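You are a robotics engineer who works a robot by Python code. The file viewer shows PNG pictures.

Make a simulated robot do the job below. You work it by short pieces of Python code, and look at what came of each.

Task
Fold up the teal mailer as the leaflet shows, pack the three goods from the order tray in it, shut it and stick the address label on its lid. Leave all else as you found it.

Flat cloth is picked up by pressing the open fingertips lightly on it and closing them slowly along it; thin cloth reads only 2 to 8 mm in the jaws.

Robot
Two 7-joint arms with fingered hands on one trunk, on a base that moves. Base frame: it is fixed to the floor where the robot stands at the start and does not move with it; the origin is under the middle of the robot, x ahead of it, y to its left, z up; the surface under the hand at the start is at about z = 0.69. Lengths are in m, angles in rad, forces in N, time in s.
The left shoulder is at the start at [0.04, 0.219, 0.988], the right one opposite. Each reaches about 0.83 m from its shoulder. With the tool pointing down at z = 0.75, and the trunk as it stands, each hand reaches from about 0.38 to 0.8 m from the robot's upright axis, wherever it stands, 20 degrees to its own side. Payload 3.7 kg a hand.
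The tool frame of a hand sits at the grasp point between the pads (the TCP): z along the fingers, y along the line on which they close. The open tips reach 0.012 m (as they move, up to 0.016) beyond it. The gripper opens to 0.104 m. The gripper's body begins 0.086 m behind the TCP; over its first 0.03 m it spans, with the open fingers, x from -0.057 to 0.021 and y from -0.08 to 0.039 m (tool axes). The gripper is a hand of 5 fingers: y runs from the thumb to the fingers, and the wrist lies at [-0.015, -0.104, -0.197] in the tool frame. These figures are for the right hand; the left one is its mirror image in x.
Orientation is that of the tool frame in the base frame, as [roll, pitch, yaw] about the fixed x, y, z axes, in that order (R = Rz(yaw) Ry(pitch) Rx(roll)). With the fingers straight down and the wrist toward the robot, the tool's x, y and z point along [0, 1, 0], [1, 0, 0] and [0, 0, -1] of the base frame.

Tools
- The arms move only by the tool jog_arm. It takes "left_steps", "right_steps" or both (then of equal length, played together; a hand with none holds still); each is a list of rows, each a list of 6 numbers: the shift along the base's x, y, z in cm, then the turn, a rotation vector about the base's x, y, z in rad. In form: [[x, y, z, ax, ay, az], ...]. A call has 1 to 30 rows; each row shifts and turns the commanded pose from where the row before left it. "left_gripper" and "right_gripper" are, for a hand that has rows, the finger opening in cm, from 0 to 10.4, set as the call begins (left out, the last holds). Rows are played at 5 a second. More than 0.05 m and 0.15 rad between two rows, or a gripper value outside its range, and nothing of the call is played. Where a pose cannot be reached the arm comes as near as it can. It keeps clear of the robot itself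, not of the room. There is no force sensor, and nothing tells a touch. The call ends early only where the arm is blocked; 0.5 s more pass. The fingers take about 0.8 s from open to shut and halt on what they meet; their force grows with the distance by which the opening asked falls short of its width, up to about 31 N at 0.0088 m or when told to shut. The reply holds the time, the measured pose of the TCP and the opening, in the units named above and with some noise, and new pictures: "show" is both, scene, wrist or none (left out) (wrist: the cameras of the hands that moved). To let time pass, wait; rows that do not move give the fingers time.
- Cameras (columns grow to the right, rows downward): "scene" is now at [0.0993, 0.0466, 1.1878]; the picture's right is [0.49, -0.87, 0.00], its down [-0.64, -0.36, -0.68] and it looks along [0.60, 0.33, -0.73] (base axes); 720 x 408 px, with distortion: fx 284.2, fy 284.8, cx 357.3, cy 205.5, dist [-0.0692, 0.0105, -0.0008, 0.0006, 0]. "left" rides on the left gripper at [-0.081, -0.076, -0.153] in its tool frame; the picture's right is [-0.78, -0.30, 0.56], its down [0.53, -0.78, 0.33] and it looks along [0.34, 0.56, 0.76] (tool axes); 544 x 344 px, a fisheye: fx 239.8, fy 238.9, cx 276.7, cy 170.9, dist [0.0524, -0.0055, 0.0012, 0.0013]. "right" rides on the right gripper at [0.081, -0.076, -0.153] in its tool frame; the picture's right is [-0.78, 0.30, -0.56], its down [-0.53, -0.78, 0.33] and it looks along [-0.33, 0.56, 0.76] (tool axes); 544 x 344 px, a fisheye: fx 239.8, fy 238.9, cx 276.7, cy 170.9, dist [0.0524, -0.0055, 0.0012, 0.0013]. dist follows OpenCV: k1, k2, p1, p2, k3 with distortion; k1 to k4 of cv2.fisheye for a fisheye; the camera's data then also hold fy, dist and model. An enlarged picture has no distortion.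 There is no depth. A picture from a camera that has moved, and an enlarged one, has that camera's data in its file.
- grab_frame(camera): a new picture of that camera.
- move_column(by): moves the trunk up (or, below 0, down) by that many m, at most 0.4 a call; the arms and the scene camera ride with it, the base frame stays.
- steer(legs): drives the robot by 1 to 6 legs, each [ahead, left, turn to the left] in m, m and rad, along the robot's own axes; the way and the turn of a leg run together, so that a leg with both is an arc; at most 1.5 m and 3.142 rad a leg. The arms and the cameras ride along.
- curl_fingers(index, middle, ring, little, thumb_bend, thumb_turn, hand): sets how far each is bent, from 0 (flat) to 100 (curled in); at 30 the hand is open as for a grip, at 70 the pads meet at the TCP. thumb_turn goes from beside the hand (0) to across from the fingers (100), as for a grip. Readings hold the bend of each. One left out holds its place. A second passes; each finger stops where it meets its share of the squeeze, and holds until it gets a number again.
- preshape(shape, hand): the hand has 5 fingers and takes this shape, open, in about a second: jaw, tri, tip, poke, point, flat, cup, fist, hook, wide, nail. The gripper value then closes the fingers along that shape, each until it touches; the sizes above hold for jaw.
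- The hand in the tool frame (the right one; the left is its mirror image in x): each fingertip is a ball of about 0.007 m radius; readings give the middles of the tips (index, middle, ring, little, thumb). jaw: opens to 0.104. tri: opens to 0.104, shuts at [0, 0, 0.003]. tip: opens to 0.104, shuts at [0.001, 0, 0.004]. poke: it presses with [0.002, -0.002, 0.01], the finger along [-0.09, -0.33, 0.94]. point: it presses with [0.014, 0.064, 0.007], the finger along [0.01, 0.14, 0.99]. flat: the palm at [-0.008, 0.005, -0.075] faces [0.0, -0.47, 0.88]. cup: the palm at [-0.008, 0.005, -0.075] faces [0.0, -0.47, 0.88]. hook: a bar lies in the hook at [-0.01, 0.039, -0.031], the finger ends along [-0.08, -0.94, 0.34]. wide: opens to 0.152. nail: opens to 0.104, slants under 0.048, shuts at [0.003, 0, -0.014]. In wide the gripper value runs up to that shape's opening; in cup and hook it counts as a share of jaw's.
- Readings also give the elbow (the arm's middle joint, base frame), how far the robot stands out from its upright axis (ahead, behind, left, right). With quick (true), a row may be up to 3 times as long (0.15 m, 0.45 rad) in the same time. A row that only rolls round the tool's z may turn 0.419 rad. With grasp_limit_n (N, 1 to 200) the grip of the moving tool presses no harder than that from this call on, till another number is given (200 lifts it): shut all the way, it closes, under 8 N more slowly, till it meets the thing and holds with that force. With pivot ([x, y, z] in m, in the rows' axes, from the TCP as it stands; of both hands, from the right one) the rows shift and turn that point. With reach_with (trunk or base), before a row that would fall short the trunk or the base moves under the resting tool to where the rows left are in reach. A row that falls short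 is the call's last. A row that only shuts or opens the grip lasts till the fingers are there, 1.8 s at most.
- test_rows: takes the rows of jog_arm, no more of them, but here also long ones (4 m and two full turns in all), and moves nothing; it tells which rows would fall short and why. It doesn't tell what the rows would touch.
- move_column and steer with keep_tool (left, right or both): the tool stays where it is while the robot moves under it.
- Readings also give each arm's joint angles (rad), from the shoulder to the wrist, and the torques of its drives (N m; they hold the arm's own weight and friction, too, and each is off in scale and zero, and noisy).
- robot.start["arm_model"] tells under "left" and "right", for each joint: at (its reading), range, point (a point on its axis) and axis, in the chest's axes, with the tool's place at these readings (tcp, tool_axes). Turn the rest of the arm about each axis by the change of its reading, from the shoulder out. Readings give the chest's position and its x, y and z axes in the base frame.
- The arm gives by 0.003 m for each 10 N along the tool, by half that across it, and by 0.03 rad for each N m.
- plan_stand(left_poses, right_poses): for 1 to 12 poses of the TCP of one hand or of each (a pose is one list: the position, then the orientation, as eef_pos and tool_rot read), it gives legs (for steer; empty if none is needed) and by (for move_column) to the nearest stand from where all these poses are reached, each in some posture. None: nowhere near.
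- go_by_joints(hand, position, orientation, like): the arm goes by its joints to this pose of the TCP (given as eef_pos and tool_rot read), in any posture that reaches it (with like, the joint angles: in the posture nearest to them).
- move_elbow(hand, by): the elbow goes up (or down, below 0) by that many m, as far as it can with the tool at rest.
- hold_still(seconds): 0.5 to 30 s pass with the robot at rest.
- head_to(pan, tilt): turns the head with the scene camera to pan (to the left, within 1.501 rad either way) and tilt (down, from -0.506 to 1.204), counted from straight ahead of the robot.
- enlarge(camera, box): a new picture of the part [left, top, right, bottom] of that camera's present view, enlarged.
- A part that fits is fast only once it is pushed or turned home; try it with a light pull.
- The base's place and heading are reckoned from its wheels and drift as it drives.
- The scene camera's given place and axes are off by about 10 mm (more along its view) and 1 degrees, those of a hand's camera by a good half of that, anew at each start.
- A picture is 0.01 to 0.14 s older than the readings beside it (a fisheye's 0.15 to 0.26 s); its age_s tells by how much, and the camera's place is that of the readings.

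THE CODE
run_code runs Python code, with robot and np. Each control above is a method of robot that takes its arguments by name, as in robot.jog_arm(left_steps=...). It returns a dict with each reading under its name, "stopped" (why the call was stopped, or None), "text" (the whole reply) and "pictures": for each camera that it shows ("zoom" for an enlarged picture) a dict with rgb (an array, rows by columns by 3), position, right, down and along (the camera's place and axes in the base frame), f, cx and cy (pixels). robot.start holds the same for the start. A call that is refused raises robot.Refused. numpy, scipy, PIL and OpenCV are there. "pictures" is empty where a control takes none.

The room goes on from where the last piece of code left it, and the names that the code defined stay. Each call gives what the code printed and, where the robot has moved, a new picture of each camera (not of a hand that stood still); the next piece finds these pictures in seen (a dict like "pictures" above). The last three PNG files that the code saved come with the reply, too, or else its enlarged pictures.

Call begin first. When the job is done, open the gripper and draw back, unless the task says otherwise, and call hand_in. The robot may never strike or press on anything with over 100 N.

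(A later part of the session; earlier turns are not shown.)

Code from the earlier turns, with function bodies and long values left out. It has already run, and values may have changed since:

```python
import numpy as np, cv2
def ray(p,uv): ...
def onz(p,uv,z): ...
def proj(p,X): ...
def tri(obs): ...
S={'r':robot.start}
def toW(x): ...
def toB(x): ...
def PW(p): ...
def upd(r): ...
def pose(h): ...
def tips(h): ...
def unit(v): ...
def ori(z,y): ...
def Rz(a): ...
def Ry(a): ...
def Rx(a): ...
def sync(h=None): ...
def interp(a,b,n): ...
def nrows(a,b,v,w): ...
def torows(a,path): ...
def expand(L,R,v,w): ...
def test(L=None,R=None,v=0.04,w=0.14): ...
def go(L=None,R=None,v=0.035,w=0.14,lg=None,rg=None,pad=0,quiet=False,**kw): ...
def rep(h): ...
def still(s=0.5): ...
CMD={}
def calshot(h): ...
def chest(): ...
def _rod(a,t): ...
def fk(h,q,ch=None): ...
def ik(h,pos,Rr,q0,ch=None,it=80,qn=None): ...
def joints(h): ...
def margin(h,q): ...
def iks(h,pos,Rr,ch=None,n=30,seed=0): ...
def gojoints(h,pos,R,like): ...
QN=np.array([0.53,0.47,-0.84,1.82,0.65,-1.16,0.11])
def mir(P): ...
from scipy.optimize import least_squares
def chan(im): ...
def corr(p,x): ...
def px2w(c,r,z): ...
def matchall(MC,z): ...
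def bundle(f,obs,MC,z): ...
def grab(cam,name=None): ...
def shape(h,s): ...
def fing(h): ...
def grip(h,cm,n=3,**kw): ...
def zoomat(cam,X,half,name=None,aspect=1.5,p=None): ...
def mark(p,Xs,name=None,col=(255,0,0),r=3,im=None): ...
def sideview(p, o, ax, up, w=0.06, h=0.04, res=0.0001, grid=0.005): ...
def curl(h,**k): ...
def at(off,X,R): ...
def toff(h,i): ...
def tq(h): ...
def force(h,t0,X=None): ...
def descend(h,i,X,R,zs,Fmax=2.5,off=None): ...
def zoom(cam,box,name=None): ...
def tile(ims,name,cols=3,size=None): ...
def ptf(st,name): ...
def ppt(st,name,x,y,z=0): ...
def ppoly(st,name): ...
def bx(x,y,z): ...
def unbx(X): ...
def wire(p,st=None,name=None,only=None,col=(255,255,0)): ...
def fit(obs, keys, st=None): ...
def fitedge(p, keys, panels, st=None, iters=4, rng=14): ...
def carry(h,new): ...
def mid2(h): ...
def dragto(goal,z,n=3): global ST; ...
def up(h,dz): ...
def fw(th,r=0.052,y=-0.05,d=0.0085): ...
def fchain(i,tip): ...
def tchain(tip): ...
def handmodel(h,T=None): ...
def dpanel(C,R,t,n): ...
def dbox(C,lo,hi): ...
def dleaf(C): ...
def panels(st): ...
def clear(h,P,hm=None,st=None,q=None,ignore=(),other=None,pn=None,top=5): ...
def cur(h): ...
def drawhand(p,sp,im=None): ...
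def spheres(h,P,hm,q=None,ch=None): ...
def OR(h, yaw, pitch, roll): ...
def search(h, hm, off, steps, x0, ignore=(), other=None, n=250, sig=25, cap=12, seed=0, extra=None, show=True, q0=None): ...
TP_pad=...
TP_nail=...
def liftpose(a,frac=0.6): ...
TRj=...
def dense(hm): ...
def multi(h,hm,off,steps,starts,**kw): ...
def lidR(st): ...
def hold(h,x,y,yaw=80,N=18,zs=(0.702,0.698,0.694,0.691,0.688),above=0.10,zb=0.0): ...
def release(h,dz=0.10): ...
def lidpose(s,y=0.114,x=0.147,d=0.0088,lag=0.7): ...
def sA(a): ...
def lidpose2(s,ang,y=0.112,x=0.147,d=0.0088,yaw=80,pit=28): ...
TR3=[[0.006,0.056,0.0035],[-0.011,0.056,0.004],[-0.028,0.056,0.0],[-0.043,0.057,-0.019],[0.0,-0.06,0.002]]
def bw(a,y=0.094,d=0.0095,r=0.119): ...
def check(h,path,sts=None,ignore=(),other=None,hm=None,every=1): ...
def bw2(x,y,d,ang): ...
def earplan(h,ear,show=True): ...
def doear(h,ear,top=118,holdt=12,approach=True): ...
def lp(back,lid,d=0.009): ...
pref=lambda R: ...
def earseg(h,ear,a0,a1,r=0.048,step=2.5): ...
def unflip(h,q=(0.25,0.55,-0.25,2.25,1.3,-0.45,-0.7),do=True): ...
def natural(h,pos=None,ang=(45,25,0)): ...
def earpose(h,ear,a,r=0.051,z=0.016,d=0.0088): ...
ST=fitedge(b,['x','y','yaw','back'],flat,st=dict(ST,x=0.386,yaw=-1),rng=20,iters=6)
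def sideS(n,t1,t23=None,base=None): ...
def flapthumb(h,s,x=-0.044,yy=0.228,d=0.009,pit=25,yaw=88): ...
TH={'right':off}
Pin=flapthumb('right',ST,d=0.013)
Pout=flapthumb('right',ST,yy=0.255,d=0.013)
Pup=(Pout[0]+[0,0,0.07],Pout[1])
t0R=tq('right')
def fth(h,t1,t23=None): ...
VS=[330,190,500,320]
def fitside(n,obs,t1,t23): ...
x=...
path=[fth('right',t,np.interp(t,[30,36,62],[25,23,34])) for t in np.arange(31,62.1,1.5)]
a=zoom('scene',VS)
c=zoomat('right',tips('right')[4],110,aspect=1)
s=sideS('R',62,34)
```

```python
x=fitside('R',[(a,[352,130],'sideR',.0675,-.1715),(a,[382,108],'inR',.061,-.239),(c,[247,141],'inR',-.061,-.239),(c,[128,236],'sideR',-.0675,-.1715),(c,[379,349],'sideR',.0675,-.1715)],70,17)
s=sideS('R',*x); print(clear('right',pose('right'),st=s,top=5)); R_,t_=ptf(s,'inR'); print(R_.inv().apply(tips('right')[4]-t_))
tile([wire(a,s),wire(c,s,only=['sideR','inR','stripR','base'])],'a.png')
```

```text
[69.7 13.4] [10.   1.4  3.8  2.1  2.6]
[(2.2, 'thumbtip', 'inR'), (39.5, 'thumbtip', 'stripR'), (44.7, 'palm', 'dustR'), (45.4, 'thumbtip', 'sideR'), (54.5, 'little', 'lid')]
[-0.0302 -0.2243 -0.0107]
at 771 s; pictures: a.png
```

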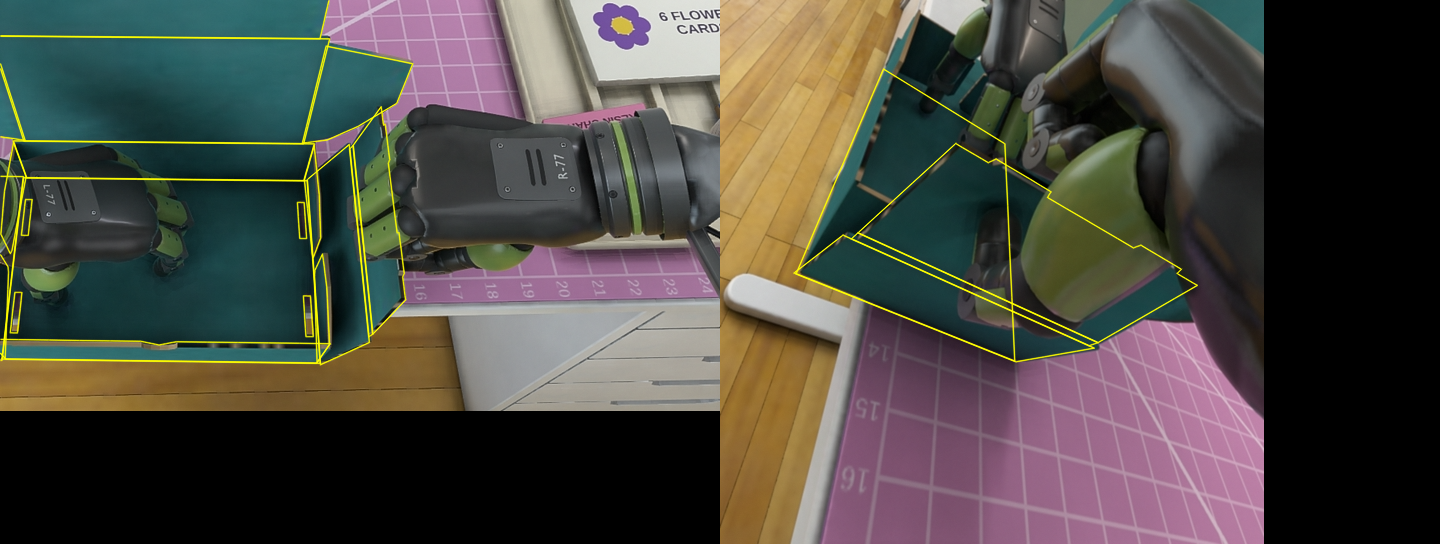

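```python
def fth2(h,t1,t23,yy=0.226,pit=30,x=-0.03):
    n='L' if h=='left' else 'R'; return flapthumb(h,sideS(n,t1,t23),x=x,pit=pit,yy=yy)
P=[fth2('right',t,np.interp(t,[70,90],[14,26])) for t in np.arange(71,90.1,1.0)]
go(R=P); print(force('right',t0R)); still(20)
a=zoom('scene',VS); c=zoomat('right',tips('right')[4],110,aspect=1); s=sideS('R',90,26); tile([wire(a,s),wire(c,s,only=['sideR','inR','stripR','base']),a,c],'a.png',cols=2)
```

```text
right pos [ 0.3586 -0.0544  0.8059] err mm [ 1.8  0.9 -2.4] rot err [ 0.004 -0.    -0.005] open 0.0321
[ -3.8192 -10.2049   1.6778]
at 795 s; pictures: scene, right, a.png
```

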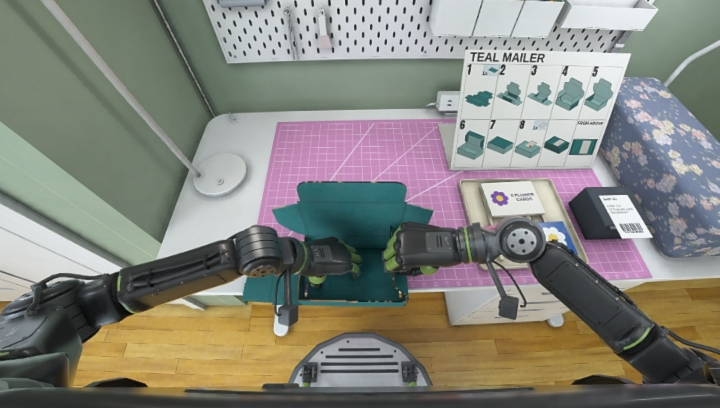

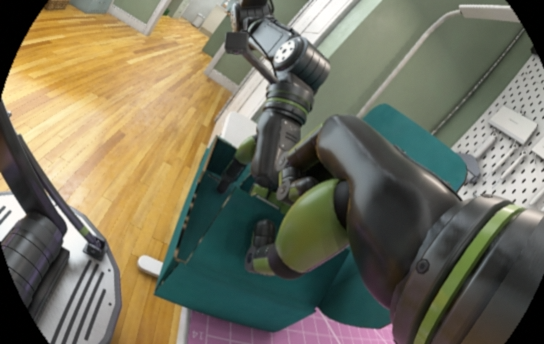

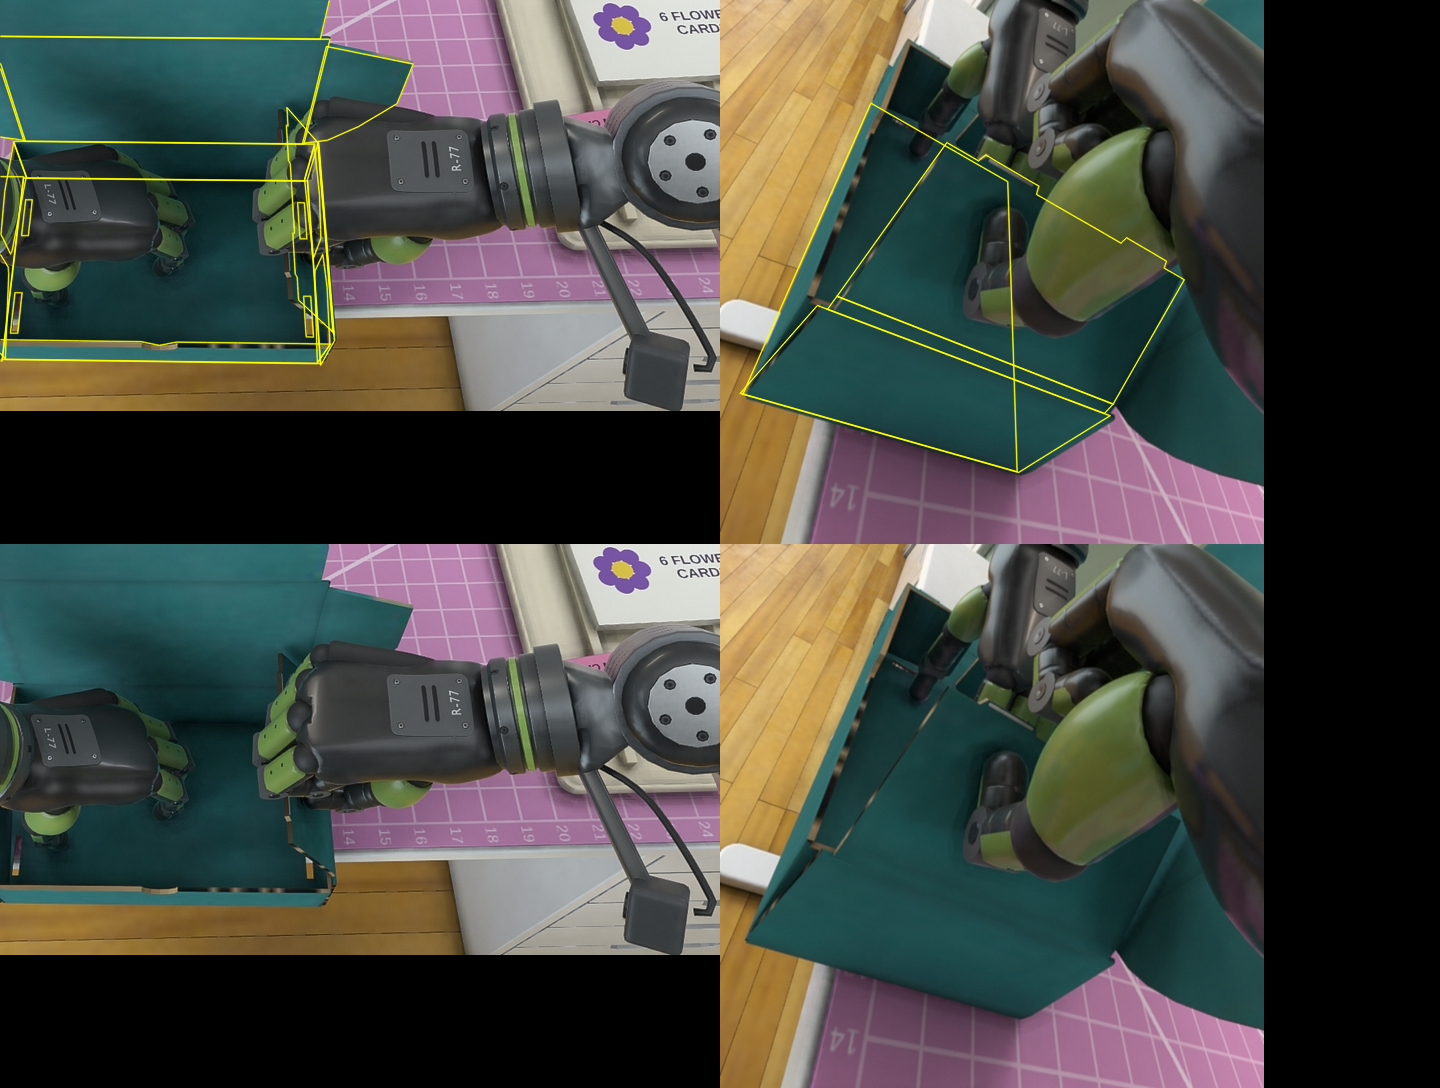

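```python
import inspect
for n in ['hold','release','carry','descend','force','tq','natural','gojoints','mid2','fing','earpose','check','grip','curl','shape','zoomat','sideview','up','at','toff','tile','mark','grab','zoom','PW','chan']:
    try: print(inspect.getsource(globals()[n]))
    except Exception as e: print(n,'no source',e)
print(QN, TP_pad, TP_nail, TRj, TR3)
p=zoom('scene',[225,130,495,330],'a.png')
pr=grab('right','b.png')
```

```text
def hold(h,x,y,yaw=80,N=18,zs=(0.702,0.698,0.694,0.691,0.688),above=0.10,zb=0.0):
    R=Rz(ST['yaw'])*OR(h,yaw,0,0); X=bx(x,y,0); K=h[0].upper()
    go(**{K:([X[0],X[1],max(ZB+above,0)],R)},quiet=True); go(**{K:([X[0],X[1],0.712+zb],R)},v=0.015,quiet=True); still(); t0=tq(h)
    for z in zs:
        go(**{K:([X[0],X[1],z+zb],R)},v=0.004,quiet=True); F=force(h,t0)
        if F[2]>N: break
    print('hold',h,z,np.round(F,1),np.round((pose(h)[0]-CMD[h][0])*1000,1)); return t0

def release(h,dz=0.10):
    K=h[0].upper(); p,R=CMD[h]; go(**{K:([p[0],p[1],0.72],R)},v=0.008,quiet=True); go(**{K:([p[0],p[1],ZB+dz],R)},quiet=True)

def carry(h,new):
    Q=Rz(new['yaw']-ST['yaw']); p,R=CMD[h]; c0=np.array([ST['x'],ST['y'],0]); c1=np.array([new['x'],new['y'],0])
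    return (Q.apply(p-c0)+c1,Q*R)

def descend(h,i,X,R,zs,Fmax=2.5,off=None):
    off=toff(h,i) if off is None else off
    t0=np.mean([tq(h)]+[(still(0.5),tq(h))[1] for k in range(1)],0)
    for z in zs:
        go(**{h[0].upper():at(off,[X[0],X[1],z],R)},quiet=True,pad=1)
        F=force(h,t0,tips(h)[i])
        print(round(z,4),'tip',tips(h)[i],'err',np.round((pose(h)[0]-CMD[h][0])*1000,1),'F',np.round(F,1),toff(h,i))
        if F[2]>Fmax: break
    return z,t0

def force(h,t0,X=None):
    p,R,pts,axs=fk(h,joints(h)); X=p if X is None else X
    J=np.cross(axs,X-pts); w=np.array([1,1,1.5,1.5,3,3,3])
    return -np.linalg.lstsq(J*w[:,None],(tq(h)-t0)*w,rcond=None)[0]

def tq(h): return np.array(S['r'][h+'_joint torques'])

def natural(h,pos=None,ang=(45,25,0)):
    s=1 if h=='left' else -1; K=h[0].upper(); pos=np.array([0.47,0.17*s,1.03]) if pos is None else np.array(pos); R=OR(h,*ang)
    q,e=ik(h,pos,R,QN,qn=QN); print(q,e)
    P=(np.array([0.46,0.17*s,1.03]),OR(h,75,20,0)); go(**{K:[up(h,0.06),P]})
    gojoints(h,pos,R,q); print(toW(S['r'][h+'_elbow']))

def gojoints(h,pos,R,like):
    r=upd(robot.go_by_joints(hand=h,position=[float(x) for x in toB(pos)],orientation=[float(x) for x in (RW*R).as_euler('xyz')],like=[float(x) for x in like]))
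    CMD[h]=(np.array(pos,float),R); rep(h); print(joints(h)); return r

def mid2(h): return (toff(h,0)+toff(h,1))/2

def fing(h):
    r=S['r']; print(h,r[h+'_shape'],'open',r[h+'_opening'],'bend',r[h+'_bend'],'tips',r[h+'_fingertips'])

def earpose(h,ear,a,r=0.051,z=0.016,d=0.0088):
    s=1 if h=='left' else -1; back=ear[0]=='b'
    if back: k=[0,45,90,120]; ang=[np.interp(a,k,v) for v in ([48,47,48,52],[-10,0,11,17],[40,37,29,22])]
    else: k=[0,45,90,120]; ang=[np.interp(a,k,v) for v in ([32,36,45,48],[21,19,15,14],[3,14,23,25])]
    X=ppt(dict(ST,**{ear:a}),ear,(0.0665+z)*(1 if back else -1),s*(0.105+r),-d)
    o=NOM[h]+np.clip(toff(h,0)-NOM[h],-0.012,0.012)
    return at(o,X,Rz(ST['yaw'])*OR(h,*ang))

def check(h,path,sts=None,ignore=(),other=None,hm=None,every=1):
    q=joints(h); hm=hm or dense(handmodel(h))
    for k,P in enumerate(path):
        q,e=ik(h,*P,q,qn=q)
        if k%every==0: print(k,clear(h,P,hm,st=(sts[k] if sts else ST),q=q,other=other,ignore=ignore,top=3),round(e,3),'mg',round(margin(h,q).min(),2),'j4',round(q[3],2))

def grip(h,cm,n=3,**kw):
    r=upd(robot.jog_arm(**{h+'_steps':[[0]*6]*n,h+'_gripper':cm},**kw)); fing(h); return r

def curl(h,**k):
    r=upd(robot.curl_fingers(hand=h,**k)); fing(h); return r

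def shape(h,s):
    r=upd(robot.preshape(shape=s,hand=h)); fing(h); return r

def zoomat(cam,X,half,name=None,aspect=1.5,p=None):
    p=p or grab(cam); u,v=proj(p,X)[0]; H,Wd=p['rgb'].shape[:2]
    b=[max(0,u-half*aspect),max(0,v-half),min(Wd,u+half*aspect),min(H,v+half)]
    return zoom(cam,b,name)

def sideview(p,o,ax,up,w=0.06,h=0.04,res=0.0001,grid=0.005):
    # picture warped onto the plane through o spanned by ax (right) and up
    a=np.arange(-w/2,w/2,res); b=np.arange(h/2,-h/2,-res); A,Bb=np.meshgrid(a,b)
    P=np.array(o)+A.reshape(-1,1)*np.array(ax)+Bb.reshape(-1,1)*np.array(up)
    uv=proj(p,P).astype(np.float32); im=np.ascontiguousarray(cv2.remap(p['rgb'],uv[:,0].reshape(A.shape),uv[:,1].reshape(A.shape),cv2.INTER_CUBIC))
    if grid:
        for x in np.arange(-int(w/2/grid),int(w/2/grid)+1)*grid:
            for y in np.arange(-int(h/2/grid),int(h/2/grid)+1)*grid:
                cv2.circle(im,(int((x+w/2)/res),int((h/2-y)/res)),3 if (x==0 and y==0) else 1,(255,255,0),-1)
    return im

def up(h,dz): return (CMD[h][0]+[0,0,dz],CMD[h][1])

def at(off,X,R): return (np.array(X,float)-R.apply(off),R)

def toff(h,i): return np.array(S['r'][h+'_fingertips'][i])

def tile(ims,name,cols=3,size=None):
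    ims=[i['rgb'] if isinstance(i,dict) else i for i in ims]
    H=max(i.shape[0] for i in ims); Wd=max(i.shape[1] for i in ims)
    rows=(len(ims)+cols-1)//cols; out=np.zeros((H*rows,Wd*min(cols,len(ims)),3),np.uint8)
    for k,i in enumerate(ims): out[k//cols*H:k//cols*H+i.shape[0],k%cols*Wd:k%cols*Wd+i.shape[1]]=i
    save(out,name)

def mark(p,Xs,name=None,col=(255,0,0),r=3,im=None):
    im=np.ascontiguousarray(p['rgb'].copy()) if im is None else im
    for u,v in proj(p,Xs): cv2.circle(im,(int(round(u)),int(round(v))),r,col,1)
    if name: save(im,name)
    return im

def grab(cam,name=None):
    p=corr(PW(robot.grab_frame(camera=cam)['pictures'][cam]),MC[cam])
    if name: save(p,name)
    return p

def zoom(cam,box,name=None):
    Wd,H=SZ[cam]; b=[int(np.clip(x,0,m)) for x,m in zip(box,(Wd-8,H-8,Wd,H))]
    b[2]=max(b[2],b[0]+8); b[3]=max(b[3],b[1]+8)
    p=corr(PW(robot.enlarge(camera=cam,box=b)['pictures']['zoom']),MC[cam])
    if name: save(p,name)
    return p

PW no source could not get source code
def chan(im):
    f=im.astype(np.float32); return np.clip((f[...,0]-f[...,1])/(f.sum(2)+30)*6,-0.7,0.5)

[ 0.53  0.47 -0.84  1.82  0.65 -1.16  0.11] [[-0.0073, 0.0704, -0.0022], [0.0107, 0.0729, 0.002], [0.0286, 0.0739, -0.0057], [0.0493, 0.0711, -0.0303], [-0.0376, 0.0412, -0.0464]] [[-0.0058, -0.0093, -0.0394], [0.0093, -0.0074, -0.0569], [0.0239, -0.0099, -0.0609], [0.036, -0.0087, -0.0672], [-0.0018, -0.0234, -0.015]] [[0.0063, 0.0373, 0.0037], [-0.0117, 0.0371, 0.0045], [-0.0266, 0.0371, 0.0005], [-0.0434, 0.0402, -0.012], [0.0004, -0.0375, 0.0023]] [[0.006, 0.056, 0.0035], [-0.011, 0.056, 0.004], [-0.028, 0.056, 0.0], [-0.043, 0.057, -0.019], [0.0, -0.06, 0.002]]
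at 795 s; pictures: a.png, b.png
```

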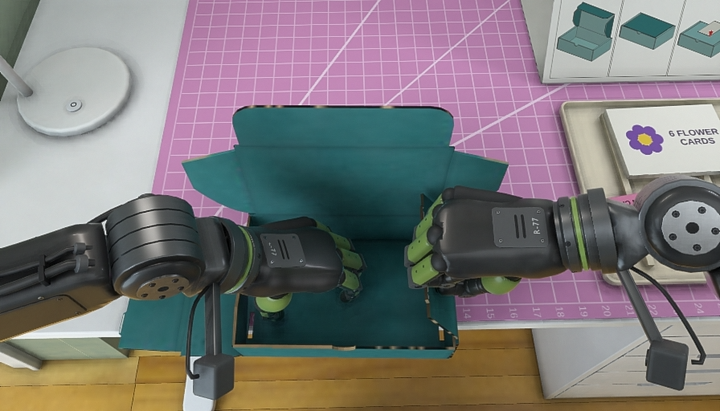

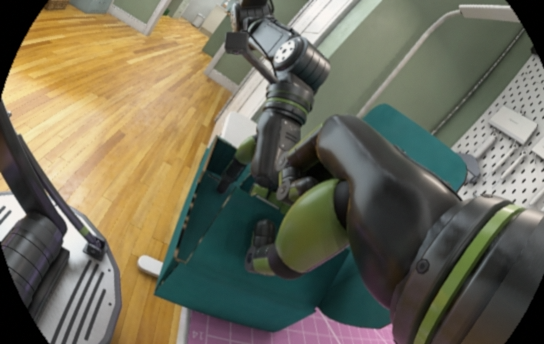

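```python
path=[fth2('right',t,26) for t in (84,78,72,66,60,54)]
check('right',path,[sideS('R',t,26) for t in (84,78,72,68,68,68)],ignore=[('thumbtip','inR')],other=cur('left'))
go(R=path,v=0.01)
p=zoom('scene',[225,130,495,330],'a.png')
print(tips('right'))
```

```text
0 [(11.6, 'middle', 'inR'), (31.8, 'thumb', 'stripR'), (37.0, 'thumb', 'sideR')] 0.0 mg 0.33 j4 2.18
1 [(10.0, 'middle', 'inR'), (34.6, 'thumb', 'stripR'), (39.8, 'thumb', 'sideR')] 0.0 mg 0.34 j4 2.17
2 [(8.5, 'middle', 'inR'), (37.2, 'thumbtip', 'stripR'), (42.7, 'thumb', 'sideR')] 0.0 mg 0.35 j4 2.16
3 [(7.3, 'middle', 'inR'), (39.6, 'thumbtip', 'stripR'), (44.8, 'palm', 'dustR')] 0.0 mg 0.37 j4 2.15
4 [(6.2, 'middle', 'inR'), (40.7, 'thumbtip', 'stripR'), (44.6, 'palm', 'dustR')] 0.0 mg 0.39 j4 2.13
5 [(4.6, 'middle', 'inR'), (42.5, 'thumbtip', 'stripR'), (44.4, 'palm', 'dustR')] 0.0 mg 0.41 j4 2.1
right pos [ 0.3561 -0.1251  0.7934] err mm [ 0.6  1.9 -1.1] rot err [ 0.004 -0.    -0.005] open 0.0316
[[ 0.3486 -0.1583  0.8413]
 [ 0.363  -0.1607  0.8394]
 [ 0.3786 -0.1669  0.8433]
 [ 0.3902 -0.1685  0.8467]
 [ 0.3524 -0.153   0.7951]]
at 798 s; pictures: scene, right, a.png
```

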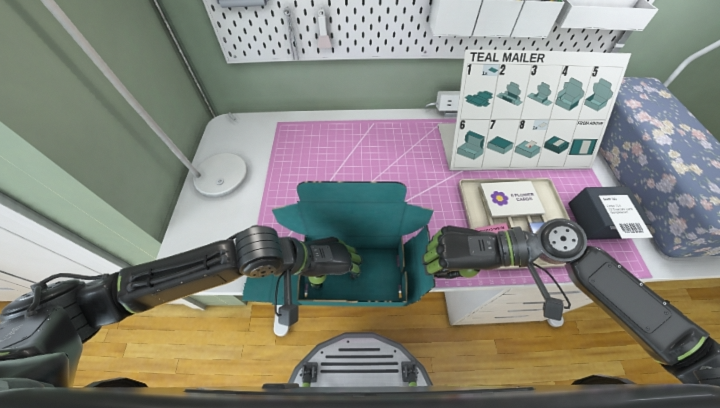

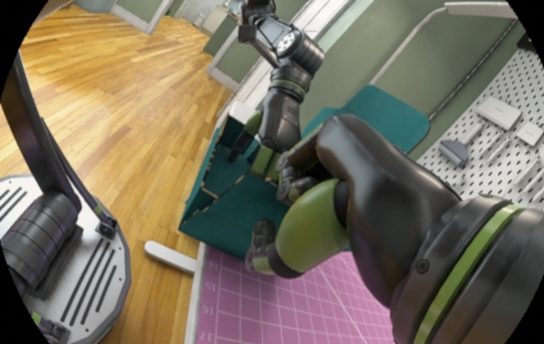

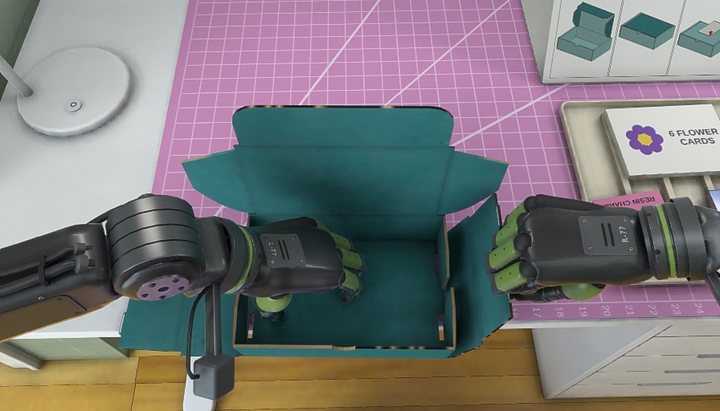

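```python
P=CMD['right']
go(R=[(P[0]+[0,-0.03,0.0],P[1]),(P[0]+[0,-0.06,0.05],P[1])],v=0.015)
p=zoom('scene',[300,170,460,320],'a.png')
pr=grab('right'); pz=zoomat('right',bx(0,-0.14,0.06),110,'b.png',p=pr)
st=sideS('R',66,22)
tile([wire(p,st,only=['sideR','inR','stripR','front','base']),wire(pz,st,only=['sideR','inR','stripR','front','base'])],'c.png',2)
```

```text
right pos [ 0.3567 -0.1869  0.8447] err mm [1.3 0.1 0.2] rot err [ 0.004 -0.    -0.005] open 0.0316
at 800 s; pictures: scene, right, a.png, b.png, c.png
```

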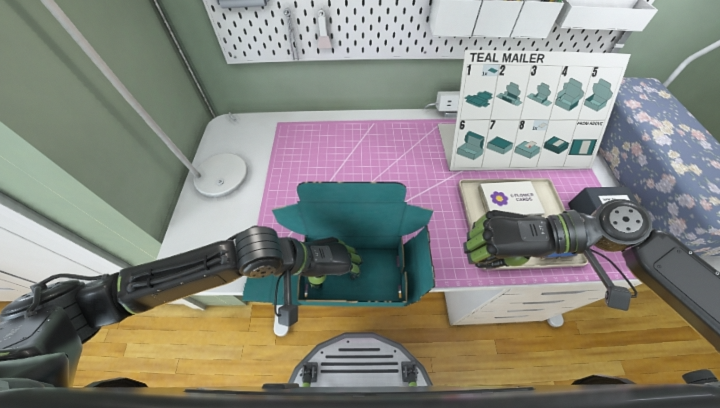

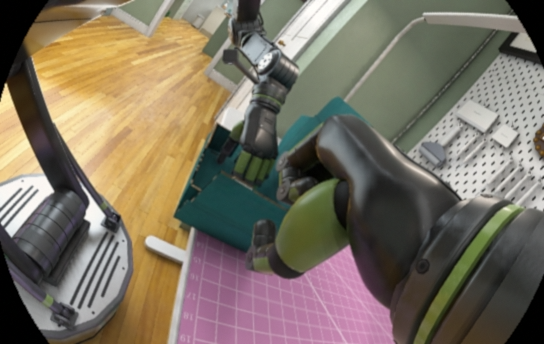

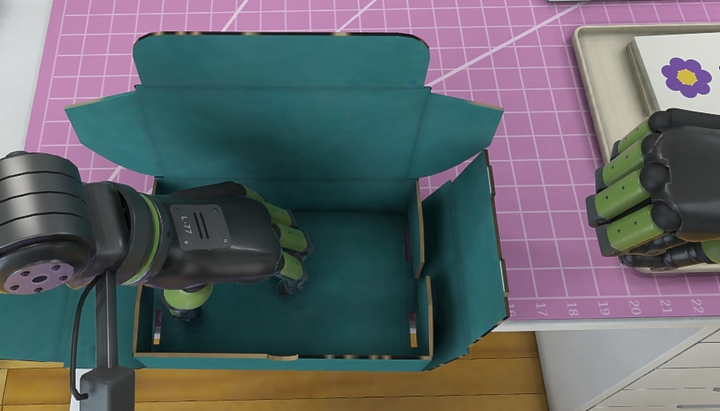

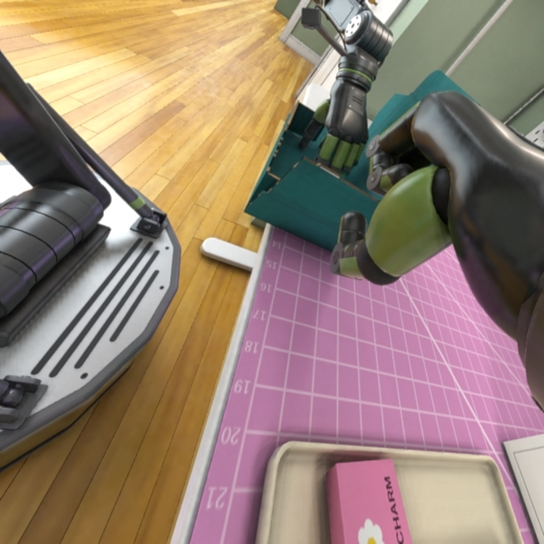

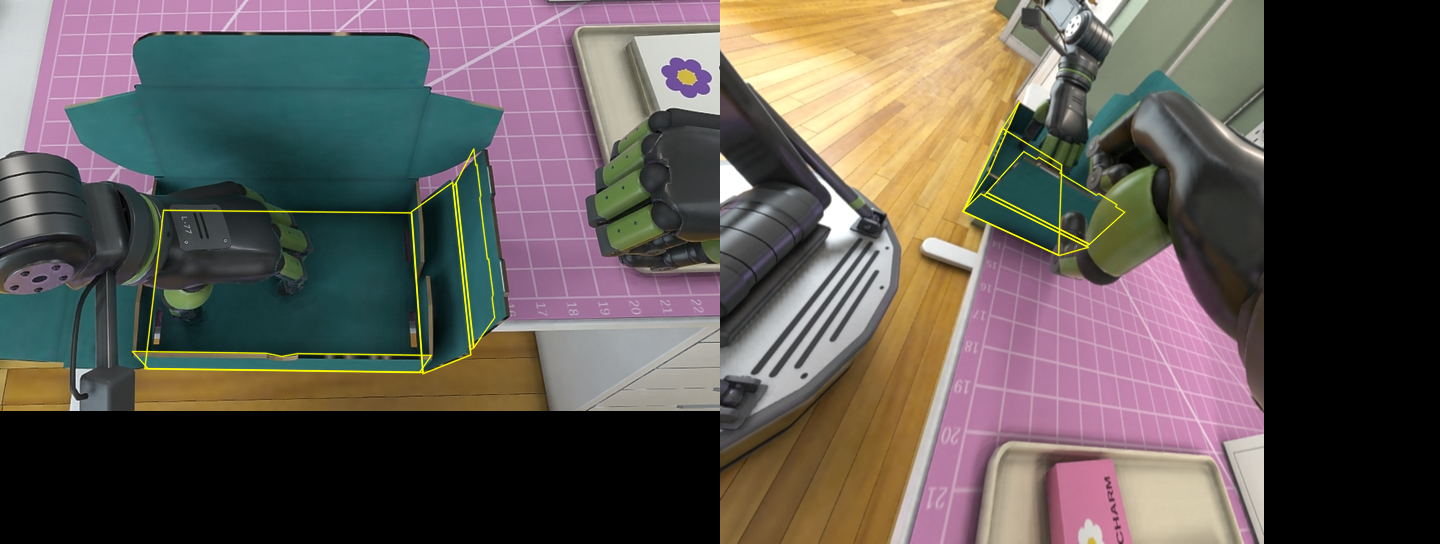

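```python
v=fitside('R',[(p,(487,150),'inR',0.061,-0.239),(p,(508,318),'inR',-0.061,-0.239),(p,(468,354),'sideR',-0.0675,-0.1715)],66,15)
ST.update(sideS('R',*v))
release('left',0.13)
go(L=(CMD['left'][0]+[0.0,0.10,0.04],CMD['left'][1]))
p=zoom('scene',[225,150,495,330],'a.png')
wire(p,ST,'b.png')
pl=grab('left')
```

```text
[67.6 10.2] [0.8 0.6 0.1]
left pos [0.3725 0.1481 0.8589] err mm [-0.9 -2.6 -3.8] rot err [-0.001  0.001 -0.004] open 0.0597
at 803 s; pictures: scene, left, a.png, b.png
```

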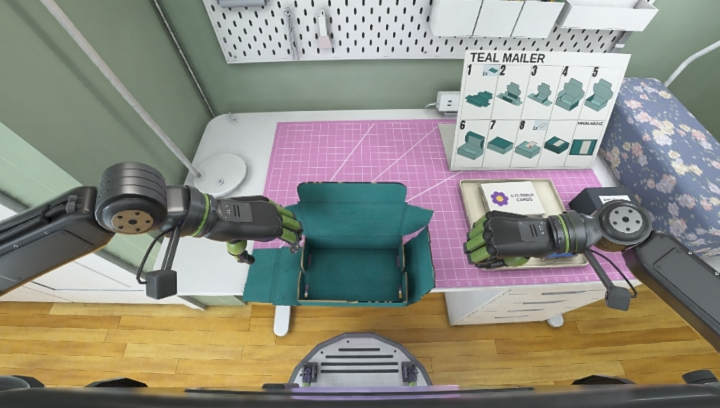

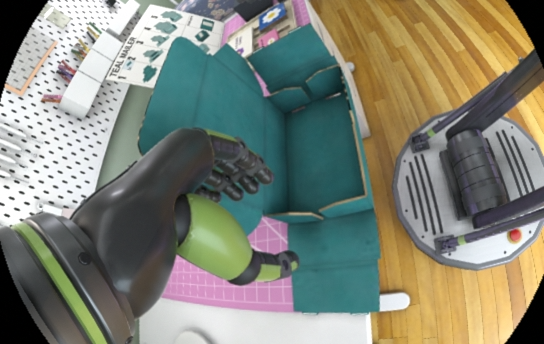

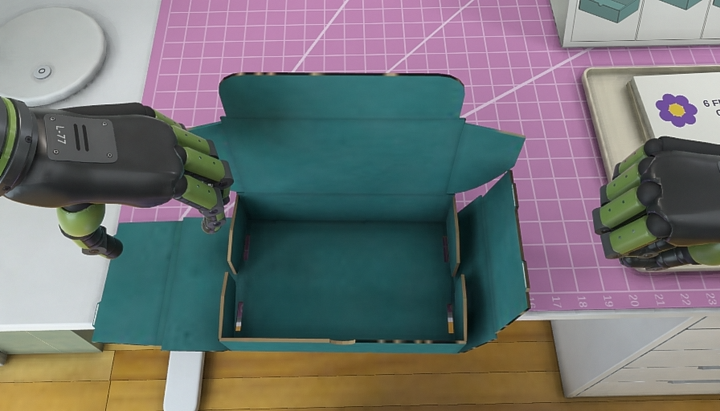

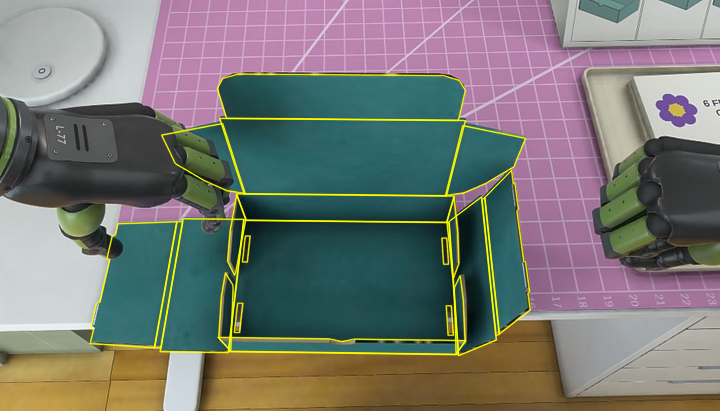

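```python
hm=dense(handmodel('left')); print(np.array(S['r']['left_fingertips']))
for yaw,pit,roll in [(60,0,0),(45,0,0),(60,0,-10),(45,-10,0),(60,-10,-5)]:
    R=Rz(ST['yaw'])*OR('left',yaw,pit,roll)
    P=at(toff('left',4),bx(-0.0665+0.0085,0.075,0.016),R)
    q,e=ik('left',*P,joints('left'),qn=QN)
    print(yaw,pit,roll,clear('left',P,hm,q=q,ignore=[('thumbtip','front')],top=4),round(e,4),np.round(margin('left',q).min(),2))
    print('    ',clear('left',P,hm,q=q,top=1))
pe=zoom('scene',[225,270,300,320],'a.png')
print(onz(pe,[(30,250),(200,250)],0.69))
```

```text
[[-0.0066  0.0375  0.0032]
 [ 0.0108  0.0368  0.0041]
 [ 0.0269  0.038   0.0011]
 [ 0.0412  0.0392 -0.0128]
 [-0.001  -0.0368  0.0034]]
60 0 0 [(-10.5, 'thumb', 'front'), (6.5, 'thumb', 'feL'), (6.8, 'middletip', 'base'), (8.5, 'middletip', 'table')] 0.0 0.26
     [(-10.5, 'thumb', 'front')]
45 0 0 [(-10.1, 'thumb', 'front'), (6.8, 'middletip', 'base'), (8.5, 'middletip', 'table'), (9.6, 'thumb', 'feL')] 0.0 0.22
     [(-10.1, 'thumb', 'front')]
60 0 -10 [(-8.0, 'thumb', 'front'), (6.7, 'indextip', 'base'), (8.4, 'indextip', 'table'), (8.4, 'thumb', 'feL')] 0.0 0.2
     [(-9.3, 'thumbtip', 'front')]
45 -10 0 [(-10.2, 'thumb', 'front'), (-6.0, 'middletip', 'base'), (-4.3, 'middletip', 'table'), (12.1, 'thumb', 'feL')] 0.0 0.29
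     [(-10.2, 'thumb', 'front')]
60 -10 -5 [(-9.8, 'thumb', 'front'), (-5.7, 'indextip', 'base'), (-4.0, 'indextip', 'table'), (10.6, 'thumb', 'feL')] 0.0 0.28
     [(-9.8, 'thumb', 'front')]
[[0.3315 0.2959 0.69  ]
 [0.3312 0.2497 0.69  ]]
at 803 s; pictures: a.png
```

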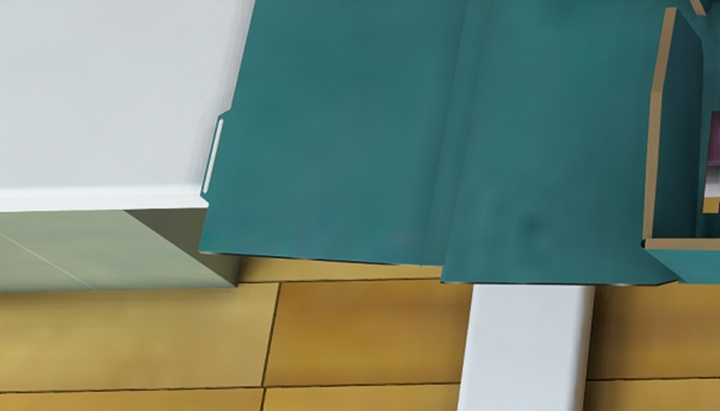

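```python
for yaw,pit,roll in [(90,0,0),(90,0,10),(85,0,15),(80,5,15),(70,5,20)]:
    R=Rz(ST['yaw'])*OR('left',yaw,pit,roll)
    T=R.apply(np.array(S['r']['left_fingertips'])); i=T[:,0].argmin()
    P=at(toff('left',i),bx(-0.0665+0.0085,0.075 if i==4 else 0.003,0.022),R)
    q,e=ik('left',*P,joints('left'),qn=QN)
    print(yaw,pit,roll,i,clear('left',P,hm,q=q,ignore=[('thumbtip','front'),('indextip','front')],top=4),round(e,4),np.round(margin('left',q).min(),2),np.round(q,2))
```

```text
90 0 0 0 [(-1.6, 'index', 'front'), (2.1, 'thumb', 'feL'), (12.6, 'middletip', 'base'), (16.0, 'middletip', 'table')] 0.0 0.35 [ 0.39  0.74 -1.05  2.16  1.   -1.08 -0.51]
90 0 10 0 [(2.4, 'thumb', 'feL'), (2.5, 'index', 'front'), (9.6, 'middletip', 'base'), (11.5, 'ringtip', 'table')] 0.0 0.47 [ 0.39  0.67 -0.95  2.05  1.19 -1.21 -0.56]
85 0 15 0 [(0.7, 'thumb', 'front'), (1.5, 'thumb', 'feL'), (6.9, 'ringtip', 'base'), (8.6, 'ringtip', 'table')] 0.0 0.49 [ 0.36  0.66 -0.92  2.02  1.22 -1.22 -0.5 ]
80 5 15 4 [(0.1, 'thumb', 'front'), (0.8, 'thumb', 'feL'), (13.5, 'thumbtip', 'base'), (16.7, 'ringtip', 'table')] 0.0 0.47 [ 0.29  0.71 -0.86  2.04  1.25 -1.11 -0.51]
70 5 20 4 [(-1.4, 'thumb', 'front'), (-0.7, 'thumb', 'feL'), (12.7, 'ringtip', 'base'), (14.4, 'ringtip', 'table')] 0.0 0.48 [ 0.24  0.72 -0.81  2.03  1.25 -1.05 -0.38]
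at 803 s; pictures: none, as the robot has not moved
```

```python
R=Rz(ST['yaw'])*OR('left',76,5,19); o=toff('left',4)
A=at(o,bx(-0.030,0.060,0.13),R); B=at(o,bx(-0.040,0.060,0.022),R); C=at(o,bx(-0.058,0.060,0.022),R); D=at(o,bx(-0.069,0.060,0.022),R)
check('left',interp(CMD['left'],A,3)+interp(A,B,4)+[C],other=cur('right'))
go(L=[A,B],v=0.025); go(L=[C,D],v=0.005)
p=zoom('scene',[225,150,495,330],'a.png'); wire(p,ST,'b.png')
```

```text
0 [(17.5, 'little', 'tuck'), (19.0, 'little', 'lid'), (27.5, 'little', 'dustL')] 0.0 mg 0.16 j4 2.35
1 [(10.8, 'palm', 'tuck'), (14.9, 'little', 'lid'), (37.6, 'palm', 'dustL')] 0.0 mg 0.26 j4 2.26
2 [(4.9, 'palm', 'tuck'), (7.8, 'palm', 'lid'), (29.5, 'palm', 'dustL')] 0.0 mg 0.37 j4 2.14
3 [(6.9, 'palm', 'lid'), (8.6, 'palm', 'tuck'), (15.3, 'palm', 'dustL')] 0.0 mg 0.41 j4 2.11
4 [(8.8, 'palm', 'lid'), (12.2, 'palm', 'dustL'), (15.0, 'palm', 'tuck')] 0.0 mg 0.45 j4 2.06
5 [(10.8, 'palm', 'lid'), (14.1, 'palm', 'dustL'), (19.3, 'thumb', 'feL')] 0.0 mg 0.5 j4 2.01
6 [(11.7, 'wrist', 'dustL'), (12.7, 'palm', 'lid'), (13.1, 'ringtip', 'base')] 0.0 mg 0.56 j4 1.95
7 [(0.2, 'thumb', 'front'), (13.1, 'ringtip', 'base'), (14.8, 'ringtip', 'table')] 0.0 mg 0.51 j4 2.01
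left pos [0.357  0.035  0.7181] err mm [ 0.1 -1.2 -2.7] rot err [ 0.001 -0.    -0.001] open 0.0597
left pos [0.3289 0.0339 0.7215] err mm [ 1.  -2.8  0.7] rot err [ 0.002 -0.002 -0.   ] open 0.0603
at 807 s; pictures: scene, left, a.png, b.png
```

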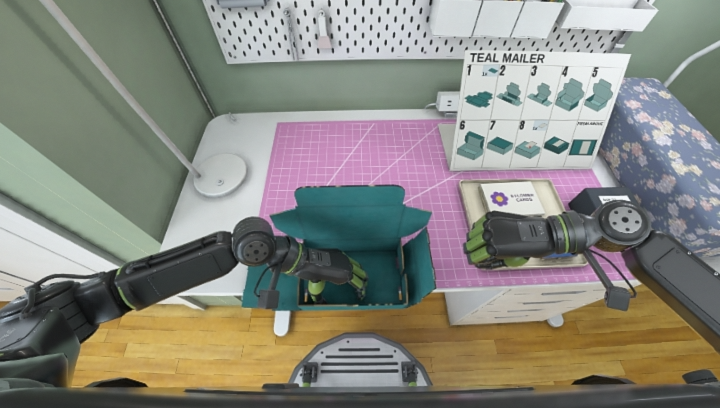

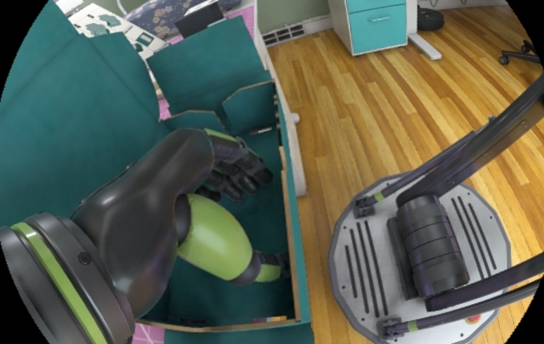

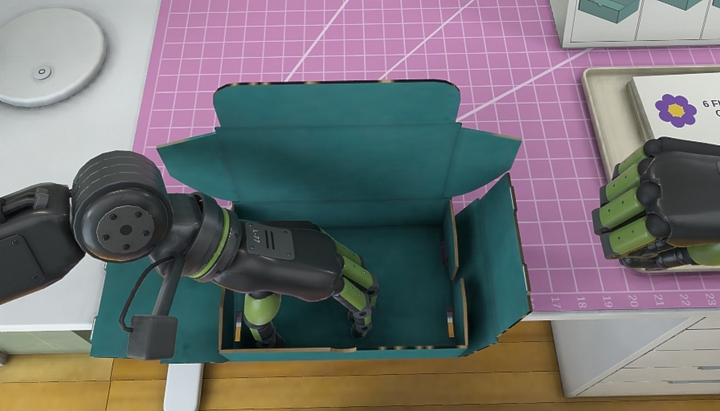

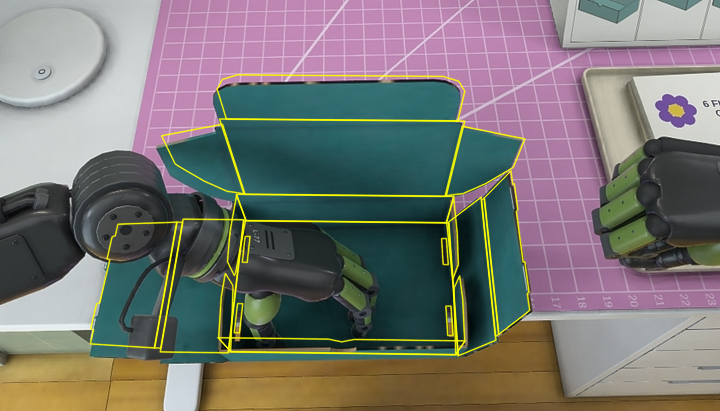

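```python
B2=at(o,bx(-0.055,0.060,0.024),R); A2=at(o,bx(-0.052,0.060,0.13),R)
go(L=[B2,A2],v=0.02)
go(L=(np.array([0.35,0.22,0.86]),OR('left',80,20,0)))
p=zoom('scene',[225,150,495,330],'a.png')
st=fitedge(p,['x','y','yaw'],['lid','tuck','dustL','dustR','inL','sideL'],dict(ST,x=ST['x']-0.005,yaw=0.5))
wire(p,st,'b.png'); print(ppt(st,'inL',-0.061,0.239))
```

```text
left pos [0.3464 0.0336 0.8295] err mm [ 1.5 -2.8  0.7] rot err [ 0.003 -0.003  0.002] open 0.0603
left pos [0.3497 0.2199 0.861 ] err mm [-0.3 -0.1  1. ] rot err [-0.002  0.002  0.003] open 0.0603
{'x': 0.3798, 'y': 0.0113, 'yaw': 0.7} n 134 med px 0.49
[0.3157 0.2495 0.6927]
at 811 s; pictures: scene, left, a.png, b.png
```

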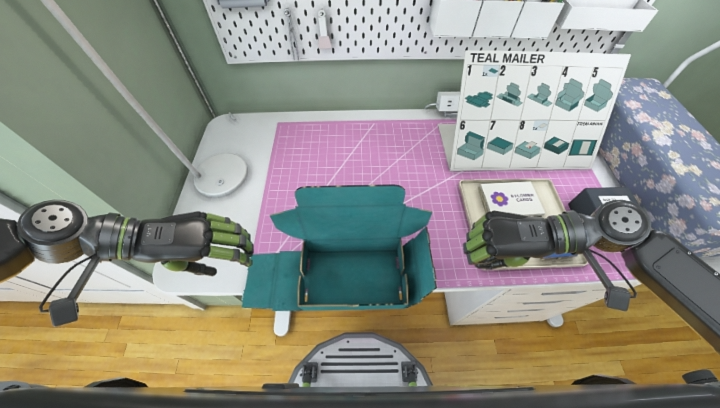

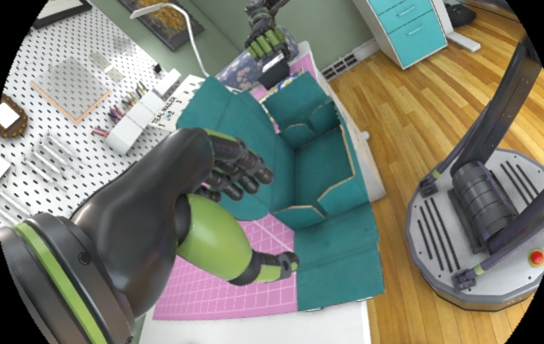

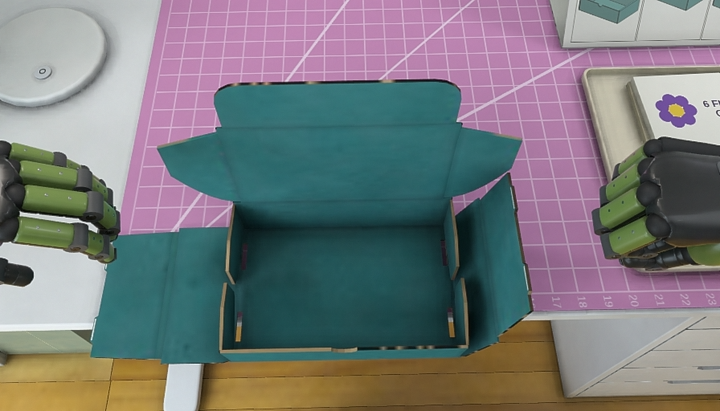

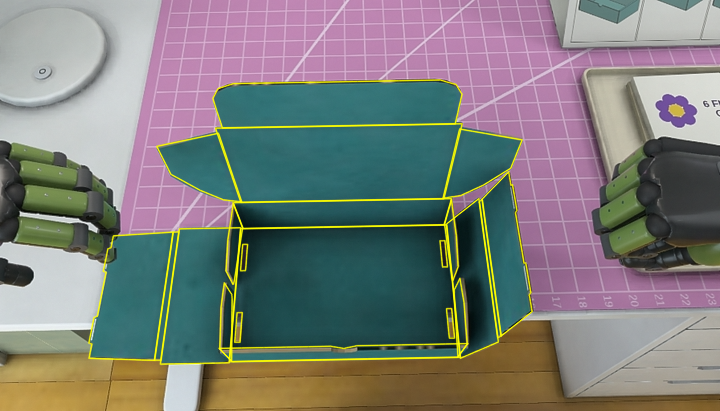

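```python
ST.update(st)
shape('right','jaw'); grip('right',6.0)
shape('left','nail'); grip('left',3.0); curl('left',index=100,middle=100,ring=100,little=100); still(1.0); fing('left')
TH['left']=toff('left',4); print(TH)
hmR=dense(handmodel('right')); hmL=dense(handmodel('left'))
for x,y,yaw in [(-0.005,-0.04,80),(-0.008,-0.04,75),(-0.005,-0.035,70),(-0.01,-0.035,80)]:
    R=Rz(ST['yaw'])*OR('right',yaw,0,0); X=bx(x,y,0); P=(np.array([X[0],X[1],0.704]),R); q,e=ik('right',*P,joints('right'),qn=QN)
    print(x,y,yaw,clear('right',P,hmR,q=q,ignore=[('','base'),('','table')],top=4),e,np.round(margin('right',q).min(),2))
    sp=spheres('right',P,hmR,q)
    print('    L',clear('left',fth2('left',90,26),hmL,st=sideS('L',90,26),other=sp,ignore=[('thumbtip','inL')],top=3))
```

```text
right jaw open 0.095 bend [33.0, 33.0, 37.0, 41.0, 35.0, 98.0] tips [[0.0068, 0.0539, 0.0036], [-0.0118, 0.0548, 0.0038], [-0.0273, 0.0508, 0.0019], [-0.0431, 0.0482, -0.0152], [0.0003, -0.0581, 0.002]]
right jaw open 0.0598 bend [47.0, 47.0, 47.0, 47.0, 47.0, 99.0] tips [[0.0055, 0.0373, 0.004], [-0.0113, 0.037, 0.0043], [-0.0269, 0.0385, -0.0006], [-0.0422, 0.0403, -0.0129], [0.0001, -0.0374, 0.0032]]
left nail open 0.0951 bend [32.0, 90.0, 92.0, 93.0, 33.0, 97.0] tips [[-0.0002, 0.0541, 0.0041], [0.0095, -0.0035, -0.0419], [0.0251, -0.0075, -0.0501], [0.0359, -0.0099, -0.0563], [-0.0002, -0.0594, 0.002]]
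left nail open 0.0303 bend [70.0, 93.0, 95.0, 96.0, 50.0, 100.0] tips [[-0.0018, 0.0212, -0.0139], [0.0097, -0.0045, -0.0472], [0.0242, -0.0071, -0.0543], [0.0356, -0.0081, -0.0611], [-0.0016, -0.0233, -0.0149]]
left fingers open 0.013 bend [90.0, 100.0, 100.0, 100.0, 50.0, 100.0] tips [[-0.005, -0.009, -0.0399], [0.0095, -0.0073, -0.0579], [0.0237, -0.0088, -0.0616], [0.0359, -0.0086, -0.0674], [-0.0016, -0.0233, -0.0149]]
left fingers open 0.0308 bend [100.0, 100.0, 100.0, 100.0, 50.0, 99.0] tips [[-0.0058, -0.0057, -0.0578], [0.0095, -0.0073, -0.0579], [0.0237, -0.0088, -0.0616], [0.0359, -0.0086, -0.0674], [-0.0016, -0.0233, -0.0149]]
{'right': array([ 0.0014, -0.0223, -0.0149]), 'left': array([-0.0016, -0.0233, -0.0149])}
-0.005 -0.04 80 [(3.6, 'thumb', 'feR'), (11.9, 'little', 'back'), (11.9, 'little', 'lid'), (12.2, 'wrist', 'inR')] 8.987933597107341e-07 0.47
    L [(13.9, 'middle', 'inL'), (29.2, 'thumb', 'stripL'), (34.5, 'thumb', 'sideL')]
-0.008 -0.04 75 [(4.6, 'thumb', 'feR'), (12.0, 'little', 'back'), (12.0, 'little', 'lid'), (12.3, 'wrist', 'inR')] 5.71882114260918e-07 0.44
    L [(13.9, 'middle', 'inL'), (29.2, 'thumb', 'stripL'), (34.5, 'thumb', 'sideL')]
-0.005 -0.035 70 [(6.4, 'little', 'back'), (6.4, 'little', 'lid'), (11.1, 'thumb', 'feR'), (15.8, 'wrist', 'inR')] 2.917775592173714e-07 0.43
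    L [(13.9, 'middle', 'inL'), (29.2, 'thumb', 'stripL'), (34.5, 'thumb', 'sideL')]
-0.01 -0.035 80 [(8.5, 'thumb', 'feR'), (15.2, 'wrist', 'inR'), (16.9, 'little', 'back'), (16.9, 'little', 'lid')] 8.041857075905879e-07 0.46
    L [(13.9, 'middle', 'inL'), (29.2, 'thumb', 'stripL'), (34.5, 'thumb', 'sideL')]
at 820 s; pictures: scene, right, left
```

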